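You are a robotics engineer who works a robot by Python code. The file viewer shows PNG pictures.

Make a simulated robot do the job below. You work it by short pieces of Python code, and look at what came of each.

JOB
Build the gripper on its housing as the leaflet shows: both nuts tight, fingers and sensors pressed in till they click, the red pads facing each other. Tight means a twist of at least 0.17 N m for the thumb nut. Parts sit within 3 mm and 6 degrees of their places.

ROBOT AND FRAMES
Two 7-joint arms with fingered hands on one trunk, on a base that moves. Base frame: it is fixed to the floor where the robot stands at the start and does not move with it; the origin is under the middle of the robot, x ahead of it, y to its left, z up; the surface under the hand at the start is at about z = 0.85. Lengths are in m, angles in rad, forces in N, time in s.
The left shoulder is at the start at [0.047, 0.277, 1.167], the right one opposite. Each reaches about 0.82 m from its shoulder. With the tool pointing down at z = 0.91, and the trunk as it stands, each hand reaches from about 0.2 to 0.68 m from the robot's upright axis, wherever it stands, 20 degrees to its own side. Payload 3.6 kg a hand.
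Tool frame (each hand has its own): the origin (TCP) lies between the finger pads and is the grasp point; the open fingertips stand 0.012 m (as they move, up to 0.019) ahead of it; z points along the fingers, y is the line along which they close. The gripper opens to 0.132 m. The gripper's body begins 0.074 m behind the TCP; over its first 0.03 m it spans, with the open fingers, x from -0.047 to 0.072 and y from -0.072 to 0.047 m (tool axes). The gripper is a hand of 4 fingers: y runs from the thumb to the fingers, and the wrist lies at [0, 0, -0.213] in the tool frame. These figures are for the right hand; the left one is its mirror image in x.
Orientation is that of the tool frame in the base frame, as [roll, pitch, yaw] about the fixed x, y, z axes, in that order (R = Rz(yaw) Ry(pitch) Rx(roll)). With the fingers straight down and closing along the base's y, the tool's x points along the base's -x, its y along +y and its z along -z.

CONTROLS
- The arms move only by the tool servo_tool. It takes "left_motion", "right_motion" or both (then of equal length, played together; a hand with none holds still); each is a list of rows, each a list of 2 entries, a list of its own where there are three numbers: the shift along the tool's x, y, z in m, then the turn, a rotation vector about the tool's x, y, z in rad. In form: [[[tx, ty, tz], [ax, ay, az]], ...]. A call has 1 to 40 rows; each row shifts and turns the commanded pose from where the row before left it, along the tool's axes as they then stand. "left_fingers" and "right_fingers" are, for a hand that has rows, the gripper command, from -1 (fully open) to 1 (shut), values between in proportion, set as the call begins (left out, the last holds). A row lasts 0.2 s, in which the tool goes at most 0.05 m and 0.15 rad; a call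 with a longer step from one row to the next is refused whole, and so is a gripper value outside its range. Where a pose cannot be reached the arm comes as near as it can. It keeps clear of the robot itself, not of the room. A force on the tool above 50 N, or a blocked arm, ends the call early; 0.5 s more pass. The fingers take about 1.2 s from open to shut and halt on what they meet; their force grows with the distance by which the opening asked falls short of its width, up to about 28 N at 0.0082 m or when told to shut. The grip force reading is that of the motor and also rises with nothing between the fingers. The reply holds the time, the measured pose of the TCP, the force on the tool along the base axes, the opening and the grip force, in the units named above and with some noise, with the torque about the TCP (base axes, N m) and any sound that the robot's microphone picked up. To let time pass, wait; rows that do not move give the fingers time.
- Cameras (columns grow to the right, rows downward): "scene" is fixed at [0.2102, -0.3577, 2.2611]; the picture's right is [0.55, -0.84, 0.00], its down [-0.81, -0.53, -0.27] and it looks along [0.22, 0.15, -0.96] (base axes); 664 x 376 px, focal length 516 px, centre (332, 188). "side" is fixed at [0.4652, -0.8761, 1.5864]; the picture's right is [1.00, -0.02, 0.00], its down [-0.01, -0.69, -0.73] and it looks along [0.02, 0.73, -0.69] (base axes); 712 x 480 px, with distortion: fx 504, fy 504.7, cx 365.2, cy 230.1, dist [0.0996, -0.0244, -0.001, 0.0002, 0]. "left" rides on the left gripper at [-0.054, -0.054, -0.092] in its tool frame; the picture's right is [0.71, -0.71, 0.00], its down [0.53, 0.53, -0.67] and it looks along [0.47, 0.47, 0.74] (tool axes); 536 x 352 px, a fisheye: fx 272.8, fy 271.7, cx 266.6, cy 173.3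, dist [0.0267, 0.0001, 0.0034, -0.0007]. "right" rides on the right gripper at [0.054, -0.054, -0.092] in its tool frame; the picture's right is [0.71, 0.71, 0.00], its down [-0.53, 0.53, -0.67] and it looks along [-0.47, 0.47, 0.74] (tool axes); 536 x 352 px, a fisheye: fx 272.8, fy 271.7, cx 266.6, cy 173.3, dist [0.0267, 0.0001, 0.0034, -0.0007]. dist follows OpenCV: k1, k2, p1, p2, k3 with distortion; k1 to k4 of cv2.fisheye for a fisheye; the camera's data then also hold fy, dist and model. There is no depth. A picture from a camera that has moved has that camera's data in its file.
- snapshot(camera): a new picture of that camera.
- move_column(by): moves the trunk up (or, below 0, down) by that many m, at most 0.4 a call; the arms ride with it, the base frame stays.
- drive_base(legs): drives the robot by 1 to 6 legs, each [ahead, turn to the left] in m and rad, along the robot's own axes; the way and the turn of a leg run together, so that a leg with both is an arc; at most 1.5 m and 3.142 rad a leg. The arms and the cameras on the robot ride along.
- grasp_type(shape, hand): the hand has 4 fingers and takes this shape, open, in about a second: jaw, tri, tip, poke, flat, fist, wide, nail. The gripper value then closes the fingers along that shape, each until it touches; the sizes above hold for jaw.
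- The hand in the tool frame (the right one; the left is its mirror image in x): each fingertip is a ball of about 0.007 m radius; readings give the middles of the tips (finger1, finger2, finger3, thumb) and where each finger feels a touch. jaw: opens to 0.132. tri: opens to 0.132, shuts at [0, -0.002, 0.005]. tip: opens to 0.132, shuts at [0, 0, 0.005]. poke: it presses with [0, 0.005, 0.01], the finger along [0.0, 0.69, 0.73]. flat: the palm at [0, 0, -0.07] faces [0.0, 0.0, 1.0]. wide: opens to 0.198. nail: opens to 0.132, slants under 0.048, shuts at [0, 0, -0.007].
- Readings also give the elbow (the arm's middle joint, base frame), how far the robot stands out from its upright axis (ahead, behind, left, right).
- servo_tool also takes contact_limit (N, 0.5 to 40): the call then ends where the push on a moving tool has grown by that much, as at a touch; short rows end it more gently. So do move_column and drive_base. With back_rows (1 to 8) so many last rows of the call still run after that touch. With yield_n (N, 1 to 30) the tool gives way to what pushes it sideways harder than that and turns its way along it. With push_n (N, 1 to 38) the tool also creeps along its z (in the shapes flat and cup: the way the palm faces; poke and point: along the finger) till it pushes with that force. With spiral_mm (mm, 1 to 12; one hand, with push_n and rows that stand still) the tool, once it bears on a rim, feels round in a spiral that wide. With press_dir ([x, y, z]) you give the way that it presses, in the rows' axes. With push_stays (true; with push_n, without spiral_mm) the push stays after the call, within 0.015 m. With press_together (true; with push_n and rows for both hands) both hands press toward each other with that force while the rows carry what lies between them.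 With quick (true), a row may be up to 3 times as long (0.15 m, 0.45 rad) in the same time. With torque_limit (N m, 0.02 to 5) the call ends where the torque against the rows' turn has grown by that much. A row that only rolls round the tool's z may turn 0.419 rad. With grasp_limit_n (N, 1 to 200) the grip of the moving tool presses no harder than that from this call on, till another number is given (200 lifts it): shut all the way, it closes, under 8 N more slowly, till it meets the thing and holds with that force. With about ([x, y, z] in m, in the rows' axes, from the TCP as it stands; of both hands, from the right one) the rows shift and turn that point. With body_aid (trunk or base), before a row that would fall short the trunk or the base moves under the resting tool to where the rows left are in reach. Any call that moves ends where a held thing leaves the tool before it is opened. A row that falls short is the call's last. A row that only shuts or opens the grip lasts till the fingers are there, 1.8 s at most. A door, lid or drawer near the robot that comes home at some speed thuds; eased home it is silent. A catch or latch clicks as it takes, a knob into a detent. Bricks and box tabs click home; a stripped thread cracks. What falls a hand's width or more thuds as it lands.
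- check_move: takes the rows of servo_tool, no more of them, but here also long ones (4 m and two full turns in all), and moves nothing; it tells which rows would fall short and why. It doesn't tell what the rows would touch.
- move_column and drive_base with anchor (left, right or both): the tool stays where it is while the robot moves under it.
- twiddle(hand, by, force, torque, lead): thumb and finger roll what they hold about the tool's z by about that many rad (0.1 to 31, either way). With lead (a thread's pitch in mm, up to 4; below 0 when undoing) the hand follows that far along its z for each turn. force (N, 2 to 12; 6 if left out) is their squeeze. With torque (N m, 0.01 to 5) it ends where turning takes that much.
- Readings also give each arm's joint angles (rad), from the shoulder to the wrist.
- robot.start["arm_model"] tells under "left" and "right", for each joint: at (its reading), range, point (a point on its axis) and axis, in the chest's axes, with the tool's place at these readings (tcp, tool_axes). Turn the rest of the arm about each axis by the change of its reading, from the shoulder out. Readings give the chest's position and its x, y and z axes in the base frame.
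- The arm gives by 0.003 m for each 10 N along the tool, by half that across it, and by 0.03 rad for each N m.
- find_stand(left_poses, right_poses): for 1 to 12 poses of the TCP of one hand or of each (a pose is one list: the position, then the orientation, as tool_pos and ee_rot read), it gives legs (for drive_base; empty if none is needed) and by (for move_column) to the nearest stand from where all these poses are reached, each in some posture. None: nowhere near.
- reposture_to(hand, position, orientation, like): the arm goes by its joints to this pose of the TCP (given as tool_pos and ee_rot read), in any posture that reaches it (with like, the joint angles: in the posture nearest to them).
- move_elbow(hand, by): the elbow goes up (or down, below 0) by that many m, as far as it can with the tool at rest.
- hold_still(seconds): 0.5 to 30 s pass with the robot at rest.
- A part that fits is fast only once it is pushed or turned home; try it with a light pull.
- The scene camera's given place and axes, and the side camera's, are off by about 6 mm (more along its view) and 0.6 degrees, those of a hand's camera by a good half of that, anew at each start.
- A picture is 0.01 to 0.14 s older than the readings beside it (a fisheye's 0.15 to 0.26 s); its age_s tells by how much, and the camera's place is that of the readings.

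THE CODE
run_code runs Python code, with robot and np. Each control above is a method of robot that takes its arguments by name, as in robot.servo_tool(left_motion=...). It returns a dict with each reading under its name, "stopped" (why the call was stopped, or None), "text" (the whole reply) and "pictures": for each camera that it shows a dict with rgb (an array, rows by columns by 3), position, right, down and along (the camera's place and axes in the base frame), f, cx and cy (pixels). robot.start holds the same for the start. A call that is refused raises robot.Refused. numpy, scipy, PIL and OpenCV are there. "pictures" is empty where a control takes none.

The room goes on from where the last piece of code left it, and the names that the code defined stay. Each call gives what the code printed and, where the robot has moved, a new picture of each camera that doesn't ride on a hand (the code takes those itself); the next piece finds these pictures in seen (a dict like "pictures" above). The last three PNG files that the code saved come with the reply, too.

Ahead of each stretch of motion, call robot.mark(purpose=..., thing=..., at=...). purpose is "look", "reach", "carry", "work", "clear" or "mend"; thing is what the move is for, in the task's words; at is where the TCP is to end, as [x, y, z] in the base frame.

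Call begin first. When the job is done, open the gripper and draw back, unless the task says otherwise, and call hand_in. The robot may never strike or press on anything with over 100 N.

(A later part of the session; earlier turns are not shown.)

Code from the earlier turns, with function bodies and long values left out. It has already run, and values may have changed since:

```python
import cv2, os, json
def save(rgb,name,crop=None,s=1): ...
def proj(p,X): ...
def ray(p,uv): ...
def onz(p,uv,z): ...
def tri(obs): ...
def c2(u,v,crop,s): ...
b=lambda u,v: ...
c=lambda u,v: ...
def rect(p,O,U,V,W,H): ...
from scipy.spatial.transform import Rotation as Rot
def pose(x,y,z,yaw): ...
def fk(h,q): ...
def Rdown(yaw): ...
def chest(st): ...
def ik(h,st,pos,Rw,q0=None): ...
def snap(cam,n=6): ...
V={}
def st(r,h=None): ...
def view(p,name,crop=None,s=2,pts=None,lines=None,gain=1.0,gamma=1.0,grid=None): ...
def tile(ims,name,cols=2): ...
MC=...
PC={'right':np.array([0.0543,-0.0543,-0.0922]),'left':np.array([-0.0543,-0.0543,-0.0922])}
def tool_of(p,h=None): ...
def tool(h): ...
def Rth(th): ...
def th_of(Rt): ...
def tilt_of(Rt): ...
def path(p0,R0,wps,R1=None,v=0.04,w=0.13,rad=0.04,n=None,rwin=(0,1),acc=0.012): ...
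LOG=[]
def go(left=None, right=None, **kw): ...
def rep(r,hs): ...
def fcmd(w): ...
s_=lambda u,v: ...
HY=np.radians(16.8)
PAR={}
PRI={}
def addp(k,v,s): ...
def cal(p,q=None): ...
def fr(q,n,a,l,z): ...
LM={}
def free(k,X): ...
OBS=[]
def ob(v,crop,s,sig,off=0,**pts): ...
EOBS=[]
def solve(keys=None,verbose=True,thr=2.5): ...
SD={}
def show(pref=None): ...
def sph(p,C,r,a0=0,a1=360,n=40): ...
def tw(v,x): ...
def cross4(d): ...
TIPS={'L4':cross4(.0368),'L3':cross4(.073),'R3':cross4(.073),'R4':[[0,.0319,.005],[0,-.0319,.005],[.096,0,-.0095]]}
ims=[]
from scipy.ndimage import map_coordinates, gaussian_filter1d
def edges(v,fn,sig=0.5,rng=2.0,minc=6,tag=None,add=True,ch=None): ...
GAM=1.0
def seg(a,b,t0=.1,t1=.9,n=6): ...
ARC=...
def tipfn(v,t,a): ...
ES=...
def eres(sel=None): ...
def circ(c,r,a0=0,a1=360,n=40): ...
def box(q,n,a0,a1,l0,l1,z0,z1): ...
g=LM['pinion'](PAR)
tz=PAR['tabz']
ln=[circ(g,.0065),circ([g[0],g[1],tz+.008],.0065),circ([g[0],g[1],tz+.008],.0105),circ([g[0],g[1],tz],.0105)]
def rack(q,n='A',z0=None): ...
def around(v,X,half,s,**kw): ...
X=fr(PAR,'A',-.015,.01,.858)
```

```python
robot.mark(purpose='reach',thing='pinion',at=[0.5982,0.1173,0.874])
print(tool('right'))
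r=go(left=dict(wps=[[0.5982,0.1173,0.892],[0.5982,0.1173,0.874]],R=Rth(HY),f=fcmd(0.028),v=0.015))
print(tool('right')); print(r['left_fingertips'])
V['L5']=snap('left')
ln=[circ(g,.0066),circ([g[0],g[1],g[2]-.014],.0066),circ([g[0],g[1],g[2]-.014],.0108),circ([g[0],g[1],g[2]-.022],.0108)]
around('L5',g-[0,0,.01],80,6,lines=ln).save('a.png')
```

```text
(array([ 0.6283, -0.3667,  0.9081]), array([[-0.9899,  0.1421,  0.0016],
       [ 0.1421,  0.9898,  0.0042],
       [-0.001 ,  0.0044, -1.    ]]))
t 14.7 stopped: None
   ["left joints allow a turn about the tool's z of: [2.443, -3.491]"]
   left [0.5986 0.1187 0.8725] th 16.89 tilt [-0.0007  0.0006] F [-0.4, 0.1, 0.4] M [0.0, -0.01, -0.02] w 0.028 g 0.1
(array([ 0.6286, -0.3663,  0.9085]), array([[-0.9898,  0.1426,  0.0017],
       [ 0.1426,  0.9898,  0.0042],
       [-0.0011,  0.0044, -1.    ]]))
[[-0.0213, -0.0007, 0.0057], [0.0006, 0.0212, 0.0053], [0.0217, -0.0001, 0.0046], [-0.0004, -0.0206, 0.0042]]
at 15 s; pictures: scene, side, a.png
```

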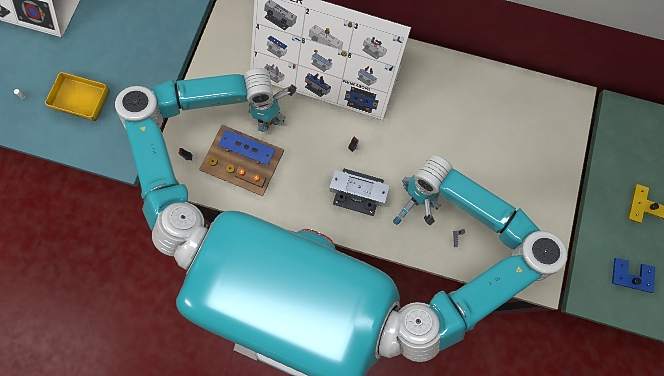

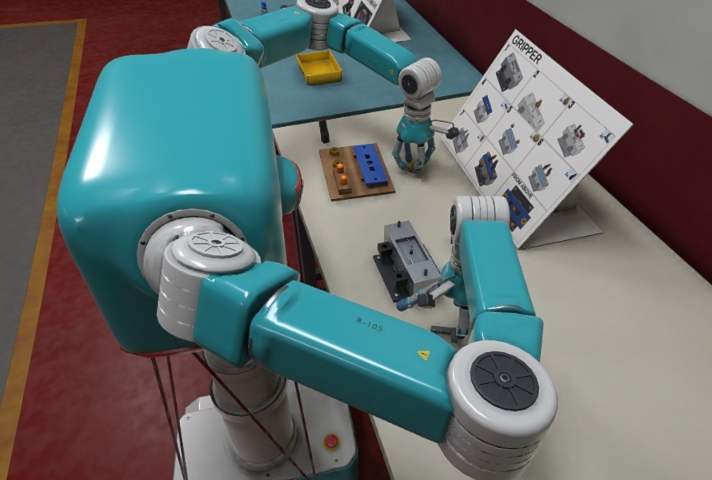

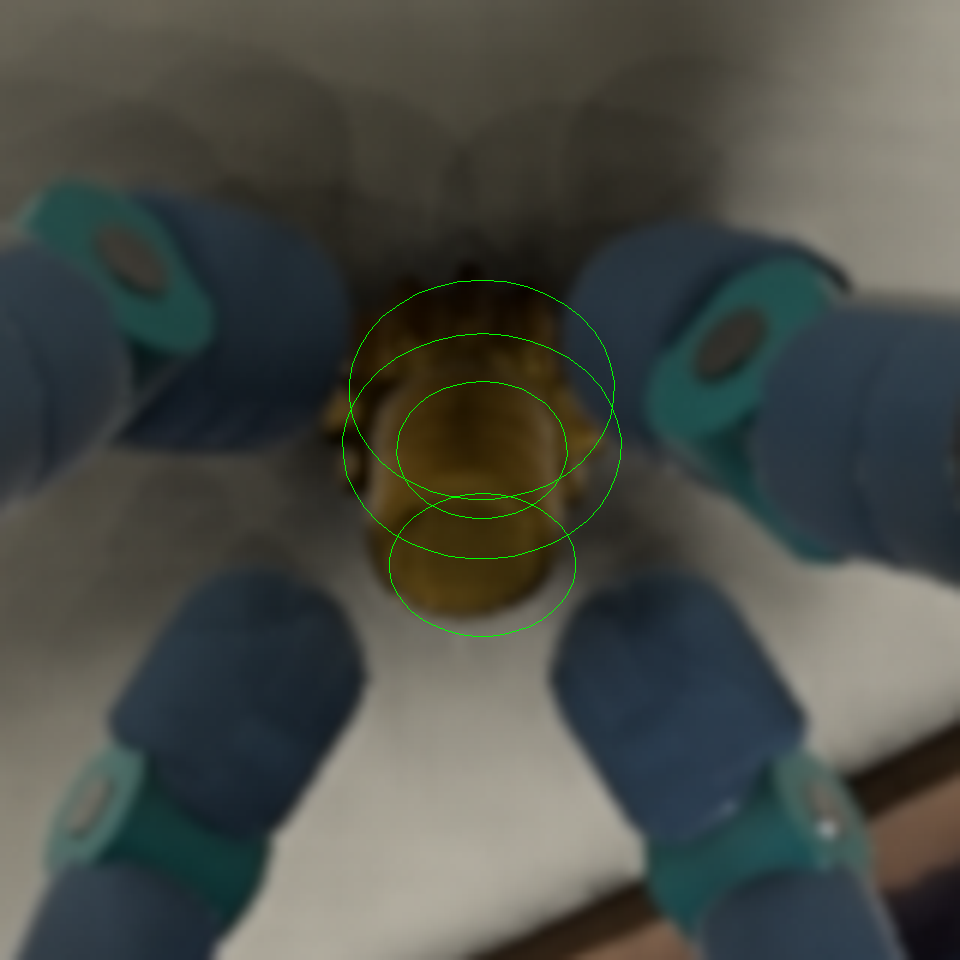

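```python
Z=[[0,0,0],[0,0,0]]
def grip(h,f,n=1,**kw):
    r=robot.servo_tool(**{h+'_motion':[Z]*n,h+'_fingers':f},**kw); rep(r,[h]); print('   tips',r[h+'_fingertips'],{k:v for k,v in r.items() if 'touch' in k}); return r
r=grip('left',1.0,grasp_limit_n=10)
V['L6']=snap('left')
around('L6',g-[0,0,.01],80,6,lines=ln,gamma=0.7).save('a.png')
```

```text
t 16.2 stopped: None
   ["left joints allow a turn about the tool's z of: [2.443, -3.491]"]
   left [0.5986 0.1184 0.8723] th 16.88 tilt [-0.0005  0.0002] F [0.4, -1.8, 0.7] M [-0.03, 0.0, -0.02] w 0.0111 g 10.1
   tips [[-0.0115, -0.0002, 0.0046], [-0.0001, 0.0098, 0.0055], [0.0109, 0.001, 0.0046], [0.0004, -0.0118, 0.0052]] {'left_touch': [[-0.0065, -0.0005, 0.0061], [-0.0005, 0.0057, 0.0044], [0.0077, 0.0, 0.0051], [0.0, -0.008, 0.0039]]}
at 16 s; pictures: scene, side, a.png
```

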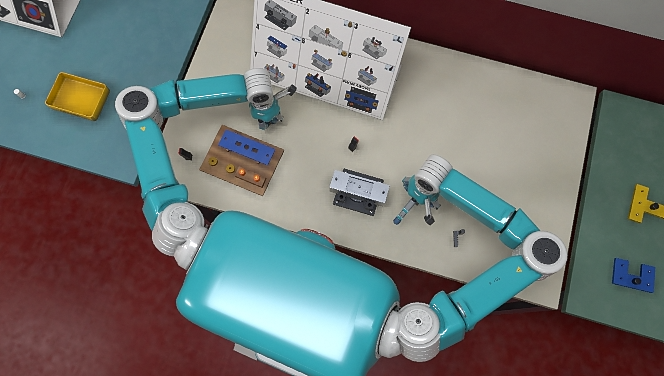

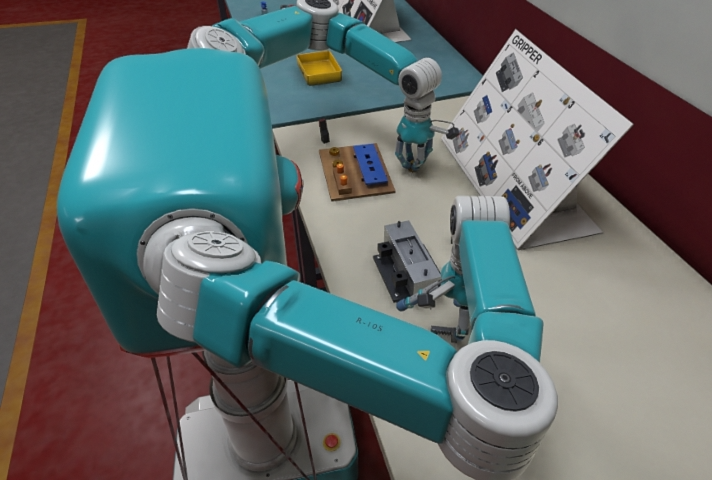

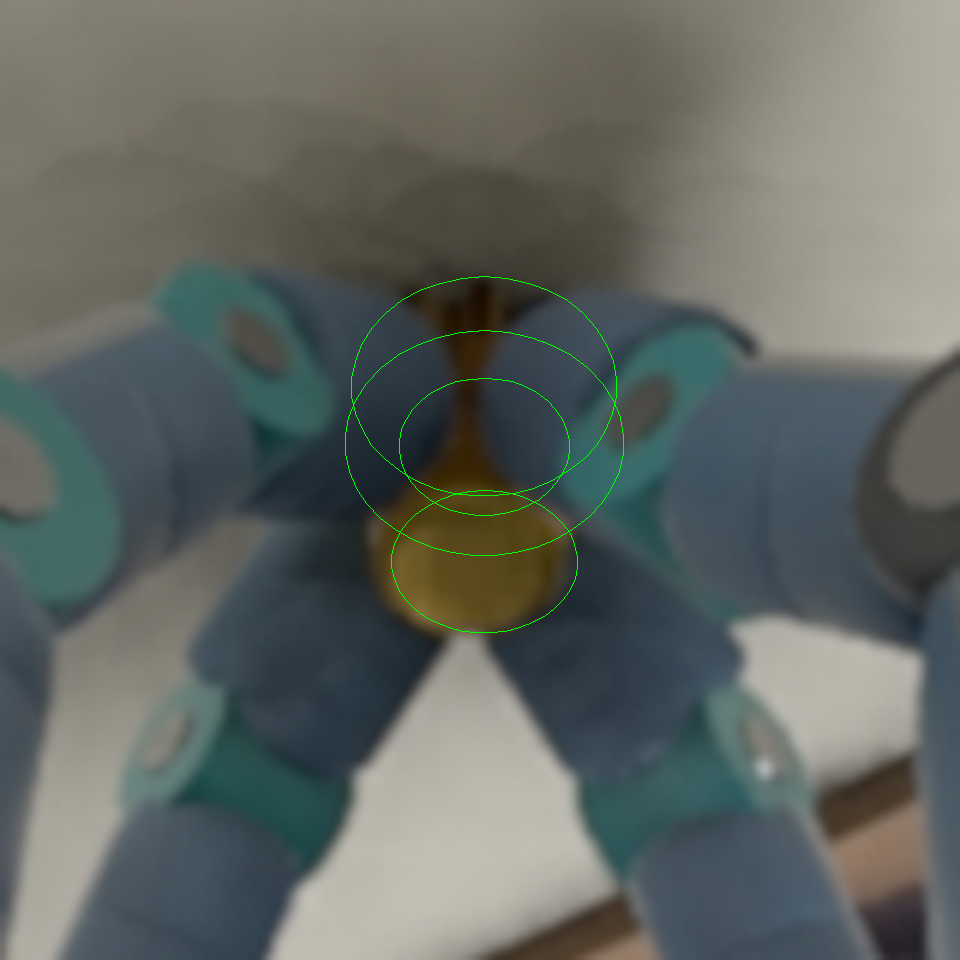

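```python
for h,p,Rt,tp,er in LOG: print(h,p,Rot.from_matrix(Rt).as_euler('xyz'),tp,er)
V['R6']=snap('right')
def shift(a,b,crop):
    A=V[a]['rgb'][crop[1]:crop[3],crop[0]:crop[2]].mean(2).astype(np.float32); B=V[b]['rgb'][crop[1]:crop[3],crop[0]:crop[2]].mean(2).astype(np.float32)
    W=np.eye(2,3,dtype=np.float32); cc,W=cv2.findTransformECC(A,B,W,cv2.MOTION_TRANSLATION,(3,100,1e-6),None,1); return round(cc,4),W[:,2]
print(shift('R4','R6',(240,50,350,135)),shift('R4','R6',(480,170,530,250)))
print(shift('L5','L6',(0,0,80,100)),shift('L5','L6',(0,170,70,330)),shift('L5','L6',(460,200,530,330)))
tile([view(V['L5'],None,s=1.8),view(V['L6'],None,s=1.8)],'a.png')
```

```text
left [0.6043 0.1201 0.908 ] [ 3.1416  0.0024 -2.8547] [0.6045, 0.1184, 0.9059] [-3.141, 0.003, -2.855]
right [ 0.6283 -0.3667  0.9081] [3.1372 0.001  2.9991] [0.6299, -0.3678, 0.9084] [3.138, 0.004, 3.002]
left [0.5986 0.1187 0.8725] [ 3.1408 -0.0005 -2.8468] [0.5981, 0.1171, 0.8726] [3.139, 0.0, -2.846]
right [ 0.6286 -0.3663  0.9085] [3.1372 0.0011 2.9985] [0.6302, -0.3674, 0.9088] [3.138, 0.004, 3.002]
left [0.5986 0.1184 0.8723] [ 3.1413 -0.0005 -2.847 ] [0.5981, 0.1167, 0.8725] [3.141, 0.0, -2.846]
right [ 0.6287 -0.3664  0.9085] [3.1373 0.001  2.9981] [0.6302, -0.3675, 0.9088] [3.138, 0.004, 3.0]
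(0.9984, array([-0.0247, -1.0023], dtype=float32)) (0.9934, array([ 0.2252, -0.8938], dtype=float32))
(0.9795, array([0.3245, 1.5696], dtype=float32)) (0.9864, array([0.0408, 0.4875], dtype=float32)) (0.9951, array([0.1478, 0.4742], dtype=float32))
at 16 s; pictures: a.png
```

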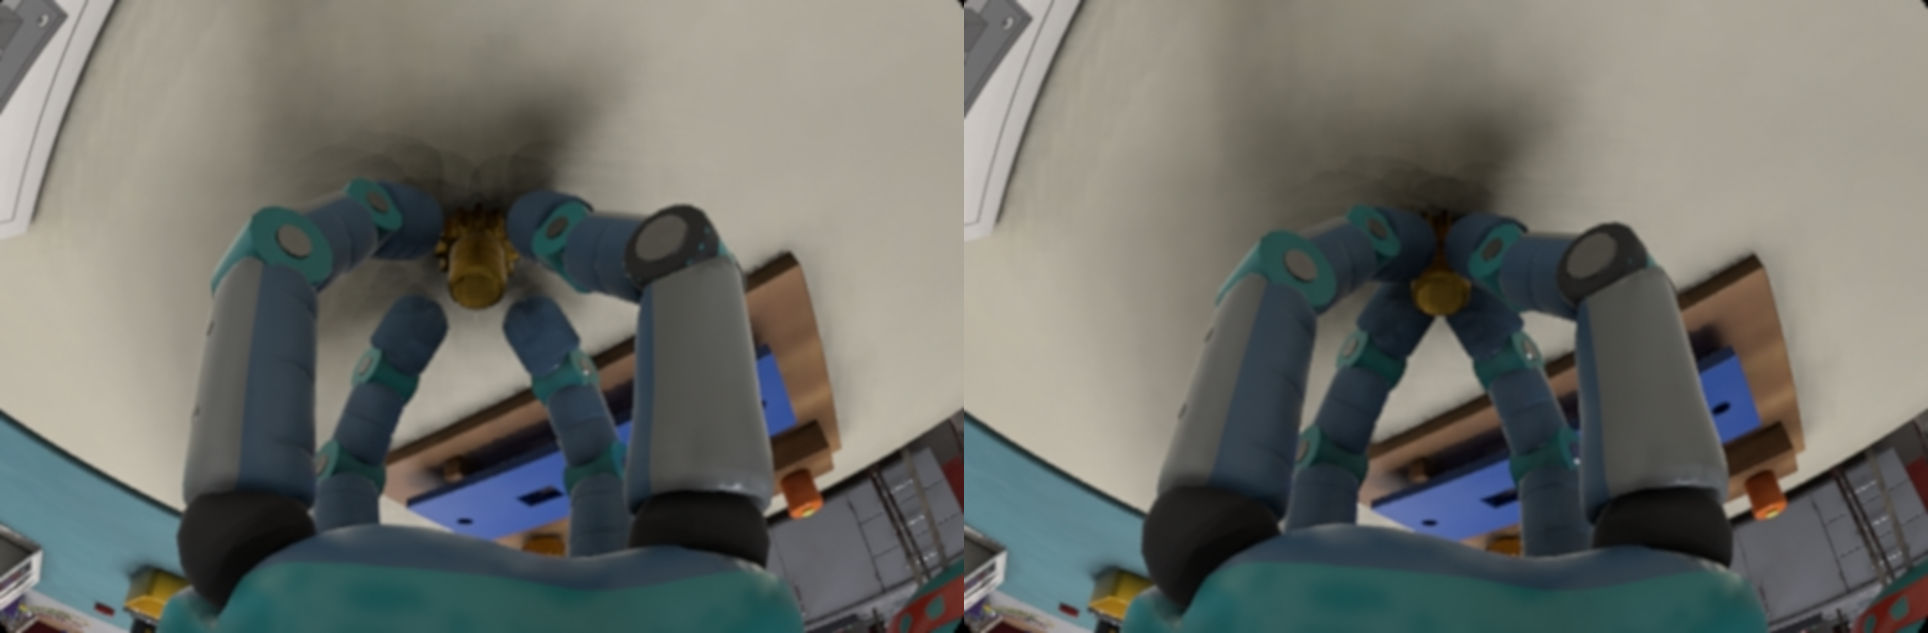

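```python
def go(left=None,right=None,settle=1,**kw):
    spec={h:s for h,s in (('left',left),('right',right)) if s}; cur={h:tool(h) for h in spec}
    def mk(h,n=None):
        s=spec[h]; o={k:s[k] for k in s if k not in('wps','R','f','rel')}
        if n: o['n']=n
        wps=[cur[h][0]+np.array(w) for w in s['wps']] if s.get('rel') else s['wps']
        return path(*cur[h],wps,s.get('R'),**o)
    n=max(len(mk(h)) for h in spec); a={}
    for h in spec: a[h+'_motion']=(mk(h,n)+[Z]*settle)[:40]
    if kw.pop('check',False): return robot.check_move(**a)['text']
    for h in spec:
        if spec[h].get('f') is not None: a[h+'_fingers']=float(spec[h]['f'])
    r=robot.servo_tool(**a,**kw); rep(r,list(spec)); return r
Hc=fr(PAR,'H',0,0,0)
sp=dict(wps=[[0.5986,0.1184,0.985],[Hc[0],Hc[1],0.985],[Hc[0],Hc[1],0.95]],R=Rth(HY),rad=0.06)
c=go(left=sp,check=True); print(c)
if c.startswith('every row'):
    robot.mark(purpose='carry',thing='pinion',at=[Hc[0],Hc[1],0.926])
    r=go(left=sp); print(r['left_touch'],r['left_joint angles'])
    V['L7']=snap('left'); V['R7']=snap('right'); V['D7']=snap('side')
    def housing(q):
        o=box(q,'H',-q['HW']/2,q['HW']/2,-q['HL']/2,q['HL']/2,q['Hz'],q['Hz'])[:1]+box(q,'H',-q['pW']/2,q['pW']/2,-q['pL']/2,q['pL']/2,q['pz'],q['Hz'])
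        o+=[circ(fr(q,'H',0,0,z),.0025) for z in (q['pz'],q['pinz'])]+[circ(fr(q,'H',0,s*q['ds'],z),.0025) for s in(1,-1) for z in (q['Hz'],q['studz'])]+[circ(LM[k](q),.004) for k in('sockL','sockR')]
        return o
    view(cal(V['L7']),'a.png',s=3,lines=housing(PAR)); view(cal(V['R7']),'b.png',(420,100,536,280),s=6,lines=housing(PAR))
```

```text
every row is in reach
left fingertips at the last pose, as now bent (base frame): [[0.574, -0.212, 0.945], [0.561, -0.206, 0.945], [0.553, -0.219, 0.945], [0.567, -0.227, 0.945]]
t 19.9 stopped: None
   ["left joints allow a turn about the tool's z of: [3.142, -2.793]"]
   left [ 0.5628 -0.214   0.9518] th 16.95 tilt [-0.0012  0.001 ] F [-0.5, 0.9, -0.1] M [-0.01, 0.03, -0.01] w 0.0108 g 10.5
[[-0.0074, -0.0002, 0.0049], [-0.0002, 0.0061, 0.0056], [0.0069, -0.0002, 0.005], [-0.0003, -0.0079, 0.0048]] [1.557, 0.326, -1.244, 1.712, -1.602, 1.6, 0.225]
at 20 s; pictures: scene, side, a.png, b.png
```

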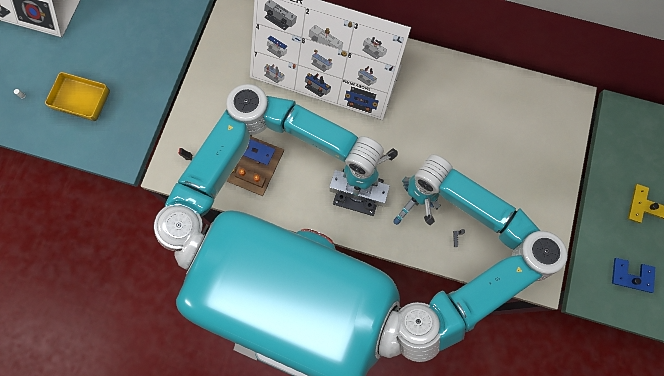

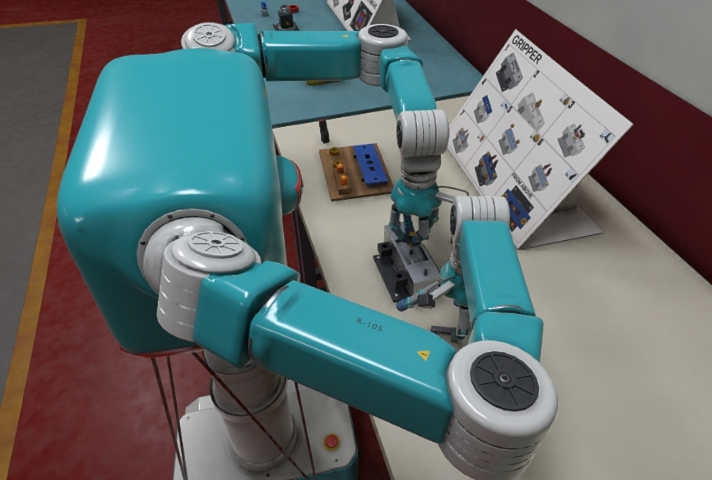

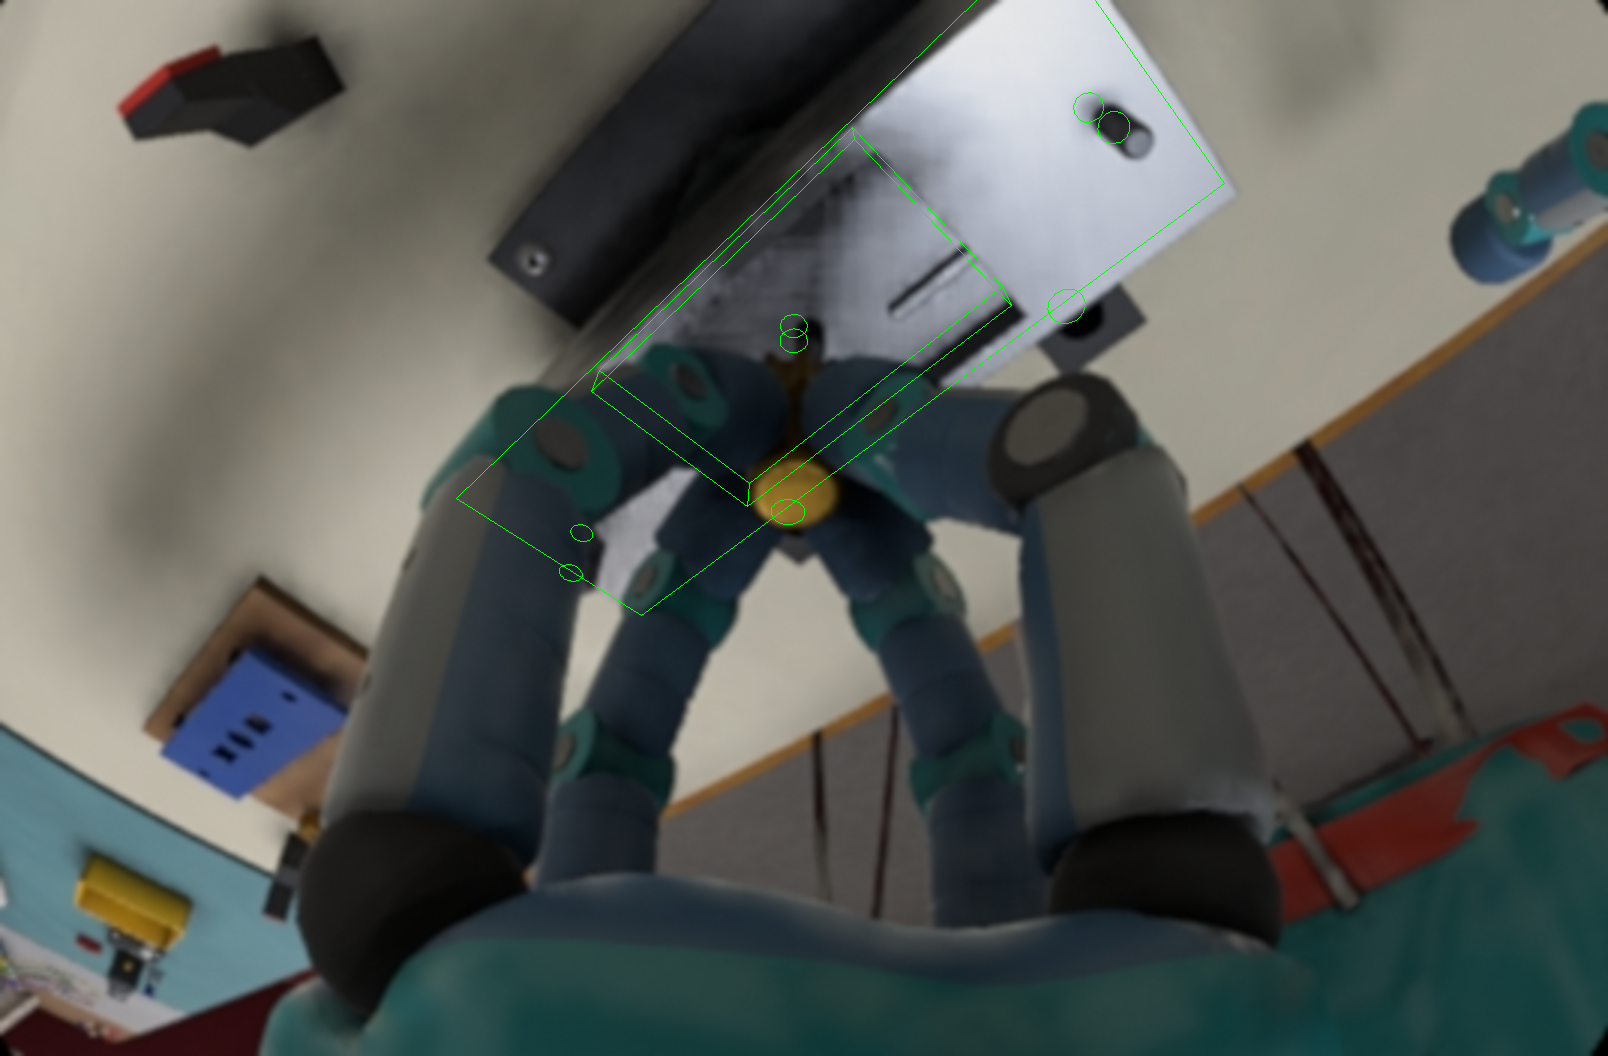

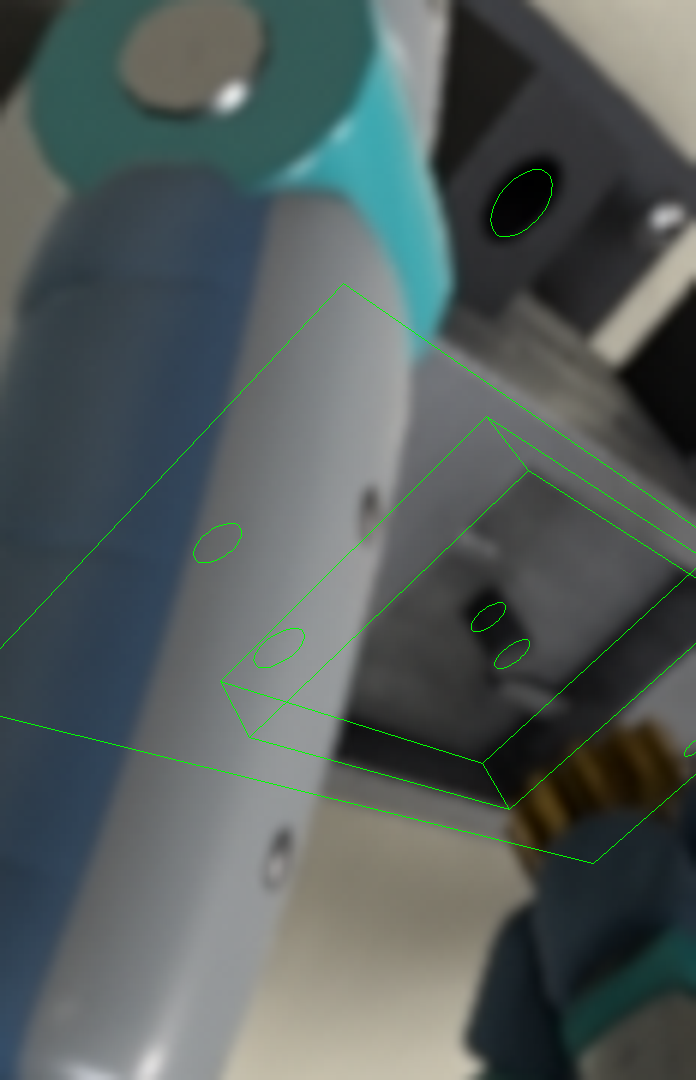

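```python
view(V['L7'],'a.png',(240,0,420,140),s=9,grid=10,gamma=0.8)
tile([view(V['L7'],None,(150,0,290,140),s=7,grid=10,gamma=0.55),view(V['L7'],None,(35,180,135,280),s=8,grid=10,gamma=0.8)],'b.png')
```

```text
at 20 s; pictures: a.png, b.png
```

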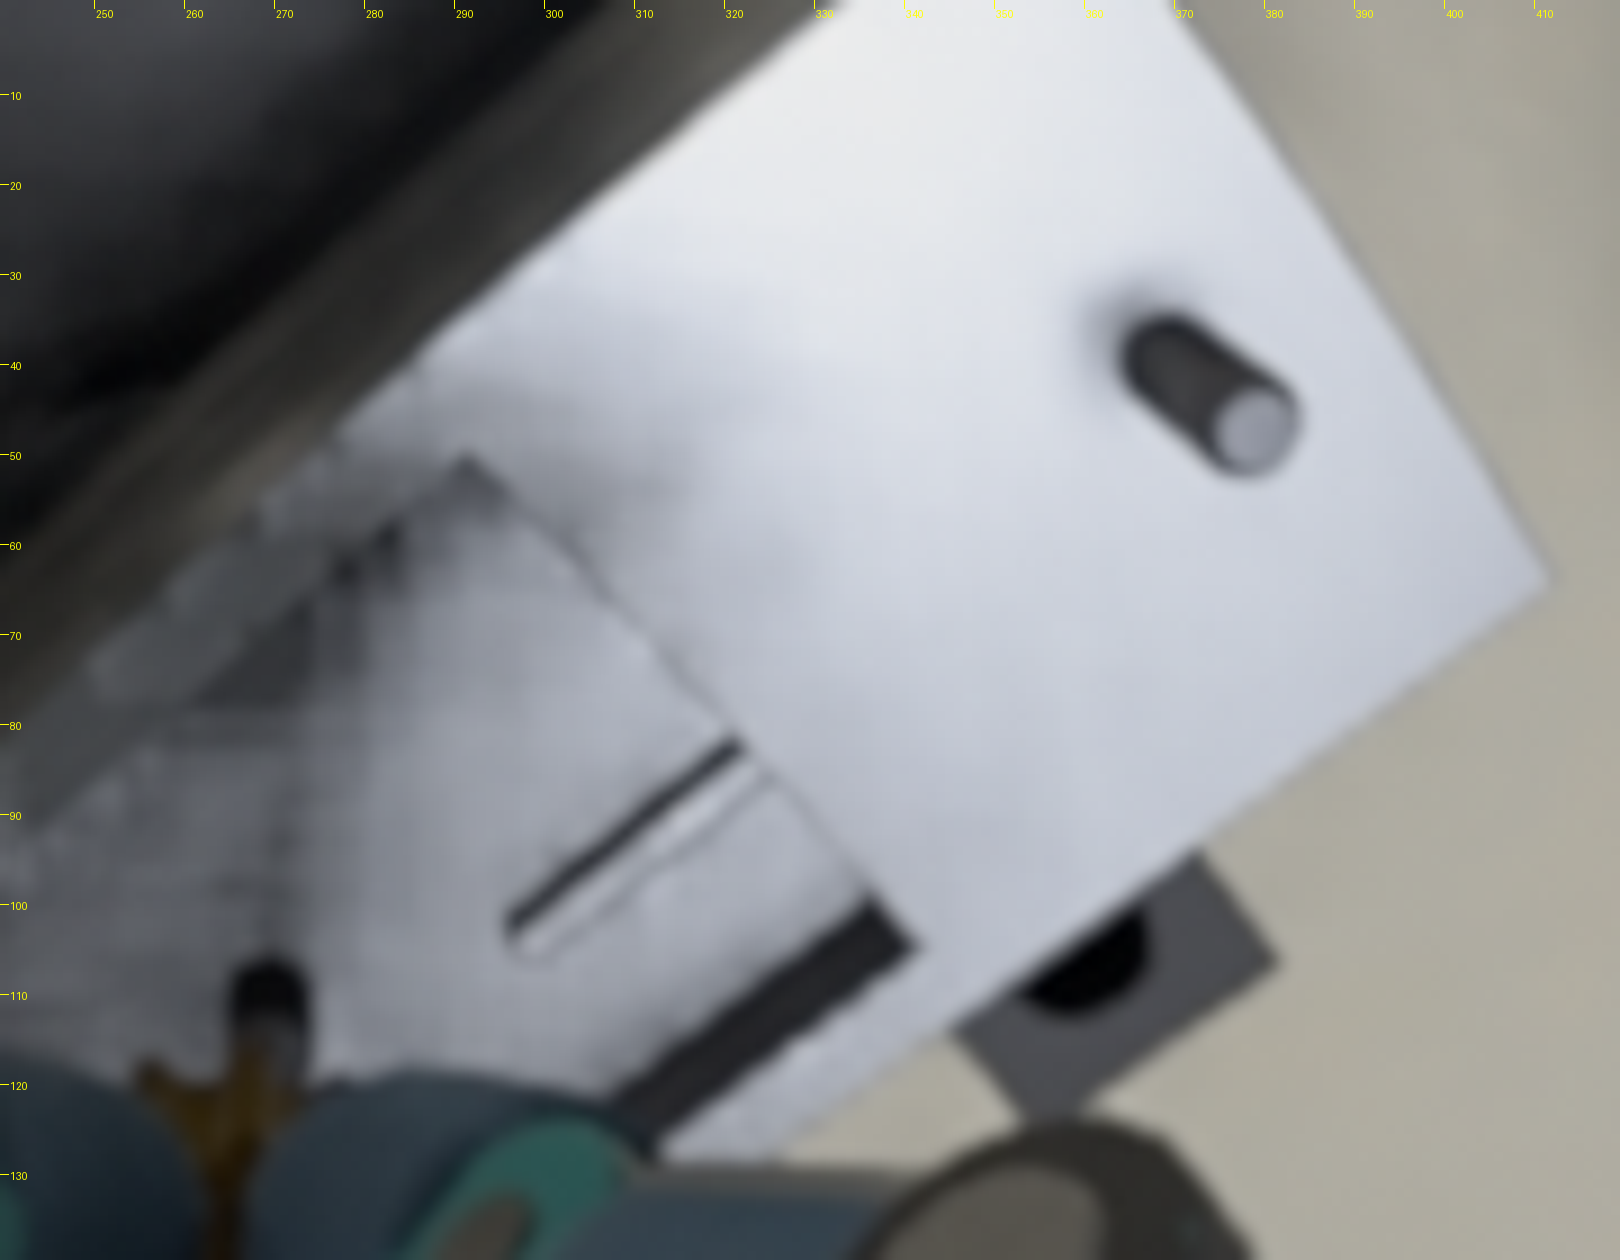

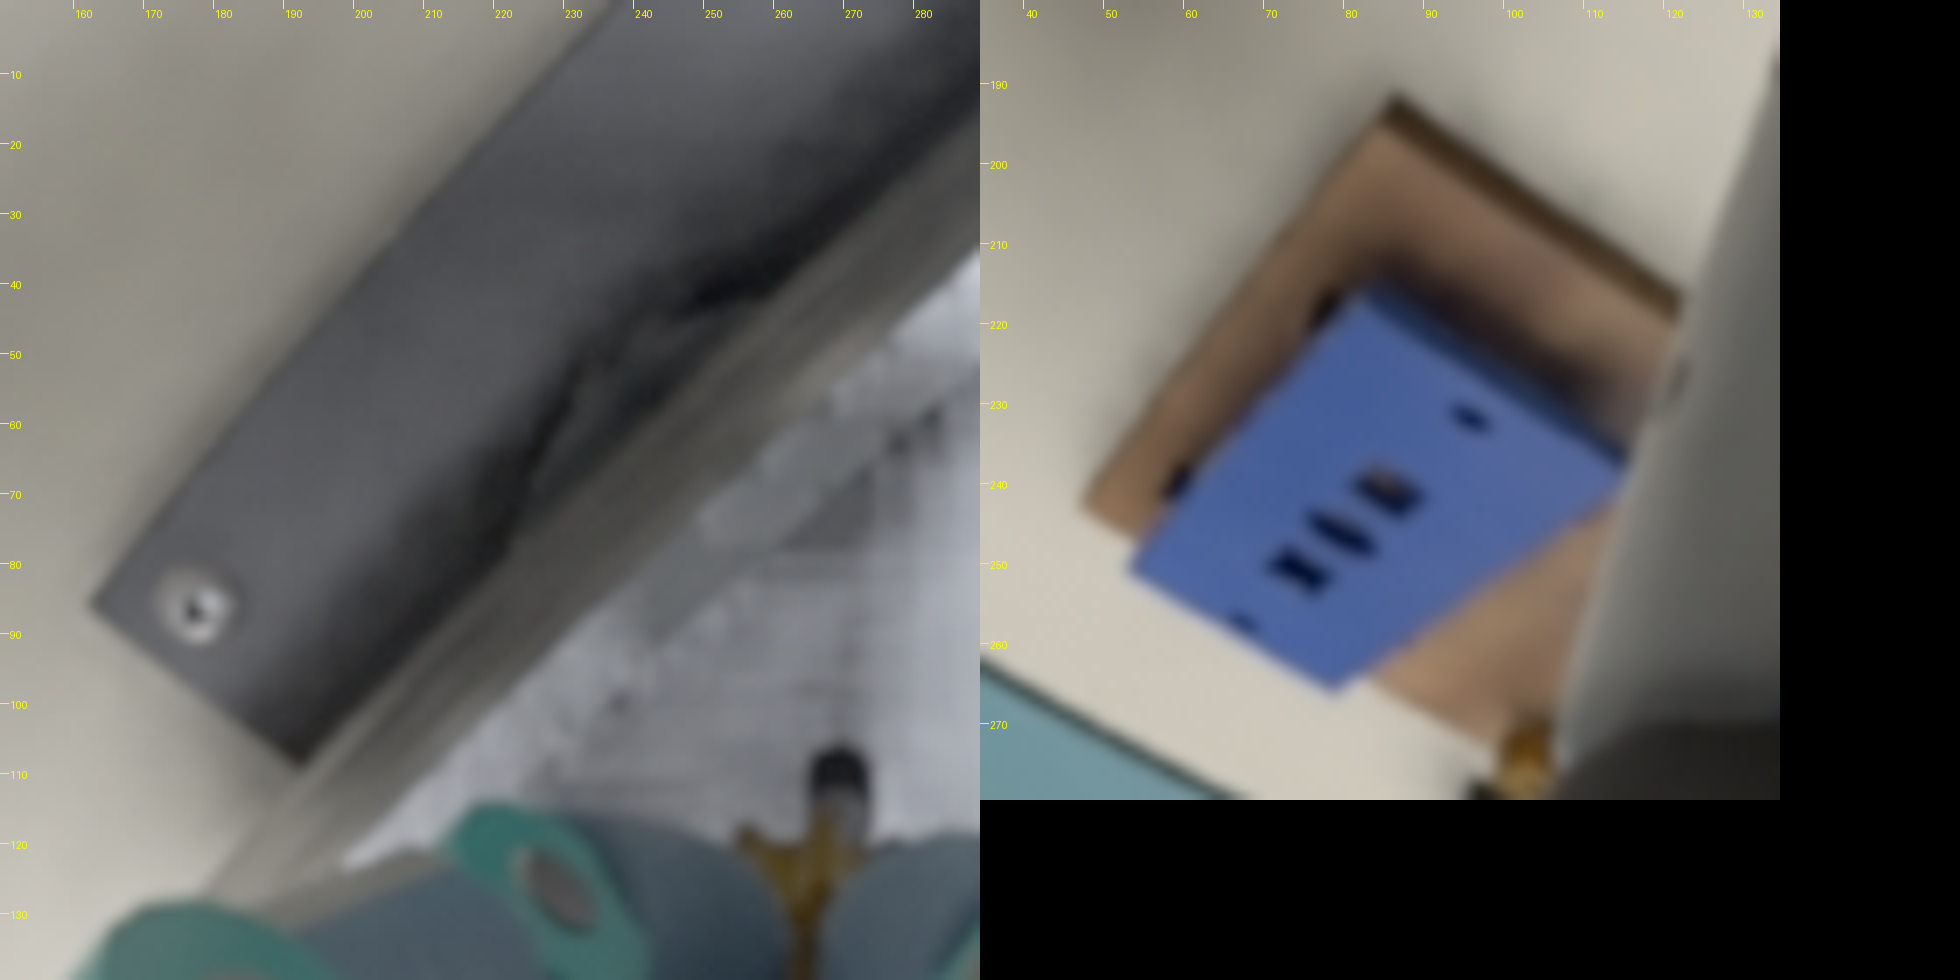

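```python
import time
for k in V: V[k]['name']=k
def reg(k,p=None,sp=0.001,sr=0.002):
    if p is not None: V[k]=p
    V[k]['name']=k
    if V[k]['cam'] in('left','right'):
        for i in range(3): addp(f'v{k}_t{i}',0,sp); addp(f'v{k}_r{i}',0,sr)
    return V[k]
for k in list(V): reg(k)
def tool_v(v,q=None):
    # corrected tool pose of view v
    q=q or PAR; p=V[v]
    if 'tp' not in p: p['tp']=tool_of(p)
    pt,Rt=p['tp']
    return pt+np.array([q[f'v{v}_t{i}'] for i in range(3)]), cv2.Rodrigues(np.array([q[f'v{v}_r{i}'] for i in range(3)]))[0]@Rt
def cal(p,q=None):
    q=q or PAR; c=p['cam']; o=dict(p); Mw=np.array([p['right'],p['down'],p['along']]); pos=p['position']
    if c in MC and f"v{p.get('name')}_t0" in q:
        pt,Rt=tool_v(p['name'],q); Mw=MC[c]@Rt.T; pos=pt+Rt@PC[c]
    o['position']=pos+Mw.T@np.array([q[f'{c}_t{i}'] for i in range(3)])
    o['right'],o['down'],o['along']=cv2.Rodrigues(np.array([q[f'{c}_r{i}'] for i in range(3)]))[0]@Mw
    return o
def tw(v,x,q=None):
    pt,Rt=tool_v(v,q); return pt+np.asarray(x)@Rt.T
class Trk(dict):
    def __getitem__(s,k): s.used.add(k); return dict.__getitem__(s,k)
def vres(v,q):
    p=cal(V[v],q); out=[np.zeros(0)]; o_=[o for o in OBS if o[0]==v]
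    if o_: out.append(((proj(p,[LM[o[1]](q) for o in o_])-np.array([o[2] for o in o_]))/np.array([o[3] for o in o_])[:,None]).ravel())
    e_=[e for e in EOBS if e[0]==v]
    if e_:
        uv=proj(p,np.vstack([e[1](q,p) for e in e_])); out.append(((uv-np.vstack([e[2] for e in e_]))*np.vstack([e[3] for e in e_])).sum(1)/np.concatenate([np.full(len(e[2]),e[4]) for e in e_]))
    return np.concatenate(out)
XRES=[]
def solve(keys=None,it=4,thr=2.5,views=None):
    vs=views or sorted({o[0] for o in OBS}|{e[0] for e in EOBS}); fs=[lambda q,v=v:vres(v,q) for v in vs]+(XRES if views is None else []); dep=[]
    for f in fs: t=Trk(PAR); t.used=set(); f(t); dep.append(t.used)
    keys=[k for k in (keys or PAR) if any(k in d for d in dep)]; ix={k:i for i,k in enumerate(keys)}
    mu=np.array([PRI[k][0] for k in keys]); sg=np.array([PRI[k][1] for k in keys])
    for _ in range(it):
        x=np.array([PAR[k] for k in keys]); Hm=np.diag(1/sg**2); gr=(x-mu)/sg**2
        for f,d in zip(fs,dep):
            r0=f(PAR); ks=[k for k in d if k in ix]
            if not ks: continue
            J=np.zeros((len(r0),len(ks)))
            for j,k in enumerate(ks): o=PAR[k]; PAR[k]=o+1e-6; J[:,j]=(f(PAR)-r0)/1e-6; PAR[k]=o
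            w=1/np.sqrt(1+(r0/1.5)**2); ii=[ix[k] for k in ks]; Hm[np.ix_(ii,ii)]+=J.T@(J*w[:,None]); gr[ii]+=J.T@(w*r0)
        PAR.update(zip(keys,x-np.linalg.solve(Hm,gr)))
    SD.update(zip(keys,np.sqrt(np.diag(np.linalg.inv(Hm)))))
    al=[]
    for v in vs:
        r0=vres(v,PAR); al.append(r0)
        for i,o in enumerate([o for o in OBS if o[0]==v]):
            if np.abs(r0[2*i:2*i+2]).max()>thr: print('  outlier',v,o[1],np.round(r0[2*i:2*i+2]*o[3],1))
    print('rms %.2f'%np.sqrt(np.mean(np.concatenate(al)**2)))
def show(pref=None,no=('v','scene','side')):
    print('; '.join('%s %.1f±%.1f'%(k,PAR[k]*1000,SD.get(k,0)*1000) for k in PAR if (k.startswith(pref) if pref else not k.startswith(no))))
def showv(vs=None):
    for v in vs or V:
        if f'v{v}_t0' in SD: print(v,np.round([PAR[f'v{v}_{c}{i}']*1000 for c in 'tr' for i in range(3)],1))
EOBS[:]=[e for e in EOBS if e[5]!='tip']
def tipfn(v,t,a):
    t=np.array(t,float); o=np.r_[t[:2]/np.linalg.norm(t[:2]),0]
    return lambda q,p:sph(p,tw(v,t+o*q['tipo']+[0,0,q['tipz']],q),q['tipr'],a[0],a[1],7)
for v in ARC:
    for t,a in zip(TIPS[v],ARC[v]): edges(v,tipfn(v,t,a),sig=2.5,rng=4.5,tag='tip')
LM['pinb']=lambda q:fr(q,'H',0,0,q['pz'])
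for n,sg in (('L',1),('R',-1)): LM['studb'+n]=lambda q,sg=sg:fr(q,'H',0,sg*q['ds'],q['Hz'])
addp('sbw',.022,.004); addp('sba',-.049,.004)
LM['sockRc']=lambda q:fr(q,'H',q['sba'],-q['sl']-q['sbw']/2,q['sz'])
ob('L7',(240,0),9,.4,h4=(1554,581),p4=(923,946),p3=(466,453),studR=(1257,431),studbR=(1165,357),pin=(271,1052),pinb=(270,996),sockRc=(1283,962))
ob('L7',(150,0),7,.4,b2=(87,603))
ob('L7',(35,180),8,.5,off=980,covR=(1471,418),winR=(1388,489),covc=(1341,535),winL=(1300,571),covL=(1243,623),c2=(1126,570),c1=(1333,695),c3=(1357,297),t2=(1079,507),t3=(1380,122))
t0=time.time(); solve(); print(time.time()-t0)
for e in [('h4','h3',.05,.75,8),('h4','h1',.03,.38,8),('h3','h2',.2,.55,8),('p4','p1',.05,.35,5),('b2','b3',.05,.6,6),('b2','b1',.03,.17,4)]: edges('L7',seg(*e),sig=.4,rng=2,tag=e[:2])
solve(); show(); showv(); eres(['L7'])
view(cal(V['L7']),'a.png',(150,0,420,210),s=6,lines=housing(PAR))
```

```text
outlier L7 t3 [ 1.1 -2. ]
  outlier R3 Apost [0.2 1.8]
rms 0.67
4.449907302856445
  outlier L7 t3 [ 1.1 -2. ]
  outlier R3 Apost [0.2 1.8]
rms 0.68
left_t0 0.3±0.3; left_r0 -1.8±1.9; left_t1 0.9±0.5; left_r1 -7.5±1.9; left_t2 1.8±0.8; left_r2 1.2±1.7; right_t0 -1.7±0.4; right_r0 2.9±2.3; right_t1 1.6±0.6; right_r1 -4.1±2.0; right_t2 4.3±0.8; right_r2 3.1±1.9; Hx 562.0±0.5; Hy -216.7±0.5; Hpsi 293.8±1.9; Hz 914.8±0.8; HW 52.2±0.2; HL 155.6±0.4; pW 41.0±0.2; pL 67.9±0.3; sa -38.0±0.3; sl 40.0±0.3; sz 898.0±0.9; bW 110.0±0.3; bL 121.5±0.6; bz 854.9±1.0; ds 66.1±0.2; studz 929.0±0.9; pinz 912.7±1.0; pz 906.1±0.9; Tx 458.3±0.7; Ty 113.2±0.7; Tpsi 184.9±2.6; TW 150.0±0.5; TL 201.1±0.6; Tz 854.3±1.1; Cx 494.4±0.7; Cy 119.1±0.7; Cpsi 183.3±2.8; CW 52.7±0.3; CL 155.9±0.5; Cz 872.8±1.1; wl 26.2±0.5; Ax 625.9±0.7; Ay -372.1±0.8; Apsi -146.3±7.1; ps 9.3±0.2; postz 879.4±0.8; barz 857.4±1.2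; barn 20.0±0.4; barl 40.3±0.4; tabz 848.9±0.9; nut1_x 407.4±1.0; nut1_y 175.5±1.2; nut1_z 870.9±1.8; nut2_x 416.9±1.1; nut2_y 121.2±1.3; nut2_z 871.0±1.8; pinion_x 598.1±0.8; pinion_y 116.5±0.8; pinion_z 872.1±1.3; sens1_x 423.8±1.4; sens1_y 81.5±2.8; sens1_z 892.1±3.3; sens2_x 431.9±1.4; sens2_y 37.4±2.7; sens2_z 891.9±3.3; tabNL_x 238.2±5.9; tabNL_y 309.2±4.7; tabNL_z 850.6±7.4; leafBR_x 787.7±2.2; leafBR_y -155.8±2.8; leafBR_z 849.7±4.1; leafBL_x 683.9±1.3; leafBL_y 248.5±4.2; leafBL_z 853.6±3.9; tipr 7.8±0.2; tipo 0.8±0.3; tipz -0.0±0.5; sbw 21.9±0.9; sba -48.9±0.5
L0 [ 0.   0.   0.1 -0.  -0.2  0.5]
R0 [ 0.4  1.   0.1 -0.2 -0.9 -0.2]
L1 [ 0.6 -1.7  0.4  0.7 -1.  -0.5]
L2 [-0.1 -0.2 -0.5 -1.   0.9  0.4]
L3 [-0.9  0.3  0.1 -0.2 -0.6  0.9]
R3 [-0.8  0.6  0.5  0.6  0.   0.6]
L4 [ 0.8 -0.5 -0.9  0.4  0.9 -1.6]
R4 [-0.5  0.6 -0.2  0.3  0.8  0.3]
L7 [ 0.8  0.   0.  -1.1  0.3  0.4]
L7 ('h4', 'h3') [ 0.2  0.2  0.2  0.   0.1 -0.  -0.1 -0. ]
L7 ('h4', 'h1') [-0.4 -0.2 -0.3  0.2  0.5  0.2 -1. ]
L7 ('h3', 'h2') [-0.  -0.2 -0.1  0.3  0.  -0.1 -0.1]
L7 ('p4', 'p1') [ 0.   0.2 -0.   0.1]
L7 ('b2', 'b3') [ 0.   0.2  0.1 -0.2 -0.2 -0. ]
L7 ('b2', 'b1') [-0.2 -0.3 -0.5 -0.4]
at 20 s; pictures: a.png
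```

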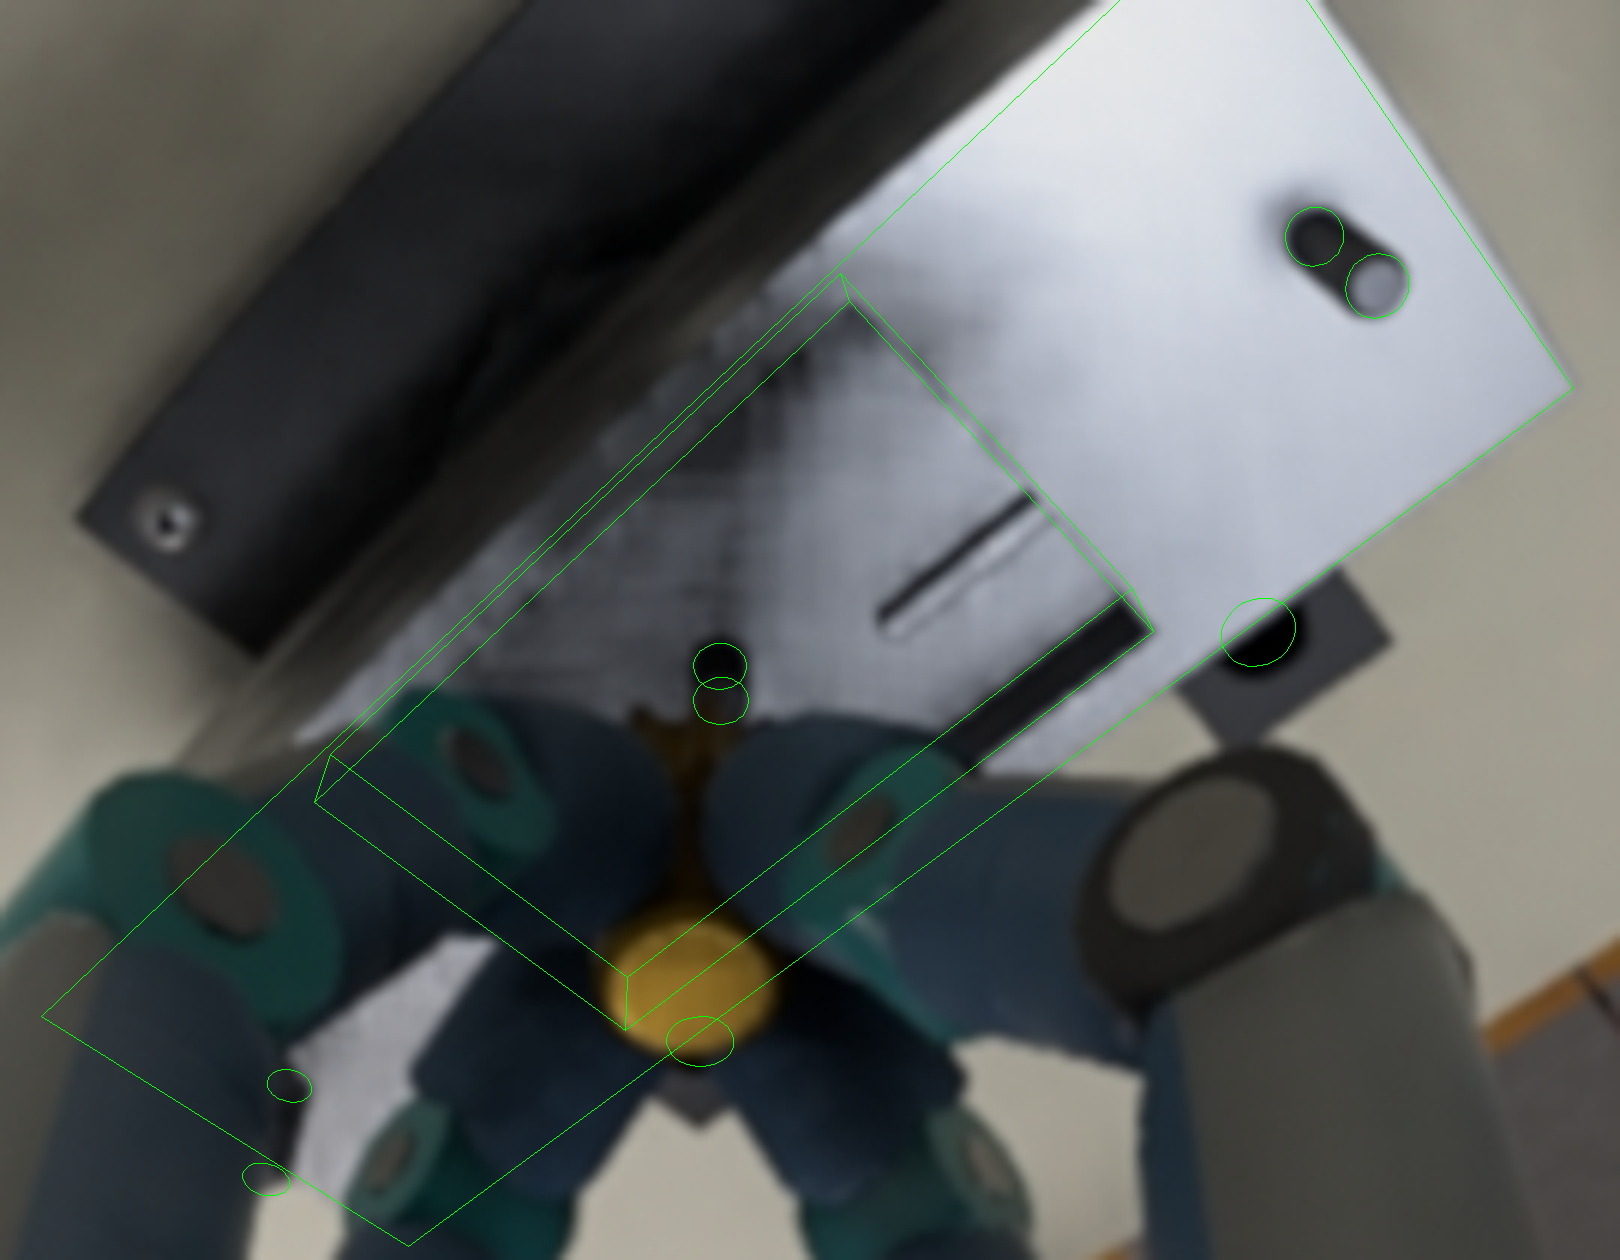

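```python
_view=view
def dens(ln,step=0.004):
    ln=np.asarray(ln); o=[ln[0]]
    for a,b in zip(ln[:-1],ln[1:]):
        n=max(1,int(np.linalg.norm(b-a)/step)); o+= [a+(b-a)*t for t in np.linspace(0,1,n+1)[1:]]
    return np.array(o)
def view(p,name,crop=None,s=2,lines=None,**kw):
    return _view(p,name,crop,s,lines=[(dens(l[0]),l[1]) if isinstance(l,tuple) else dens(l) for l in (lines or [])],**kw)
reg('R7'); reg('L6'); reg('L5')
for k in ('t0','t1','t2','r0','r1','r2'): PAR['vR7_'+k]=PAR['vR4_'+k]
def pinion_t(c,h=.0225): return [circ([c[0],c[1],c[2]],.0068),circ([c[0],c[1],c[2]+h-.008],.011),circ([c[0],c[1],c[2]+h],.011)]
gc=np.array([0,-.001,0.0])
ln=[tw('L7',l) for l in pinion_t(gc)]
tile([around('L7',tw('L7',[0,0,.012]),45,10,lines=ln,gamma=.6),around('R7',tw('L7',[0,0,.02]),30,15,lines=ln+housing(PAR),gamma=.6)],'a.png')
pt,Rt=tool_v('L7'); print(pt,LM['pin'](PAR), LM['pin'](PAR)-tw('L7',gc+[0,0,.0225]))
```

```text
[ 0.5636 -0.214   0.9518] [ 0.562  -0.2167  0.9127] [-0.0018 -0.0018 -0.0166]
at 20 s; pictures: a.png
```

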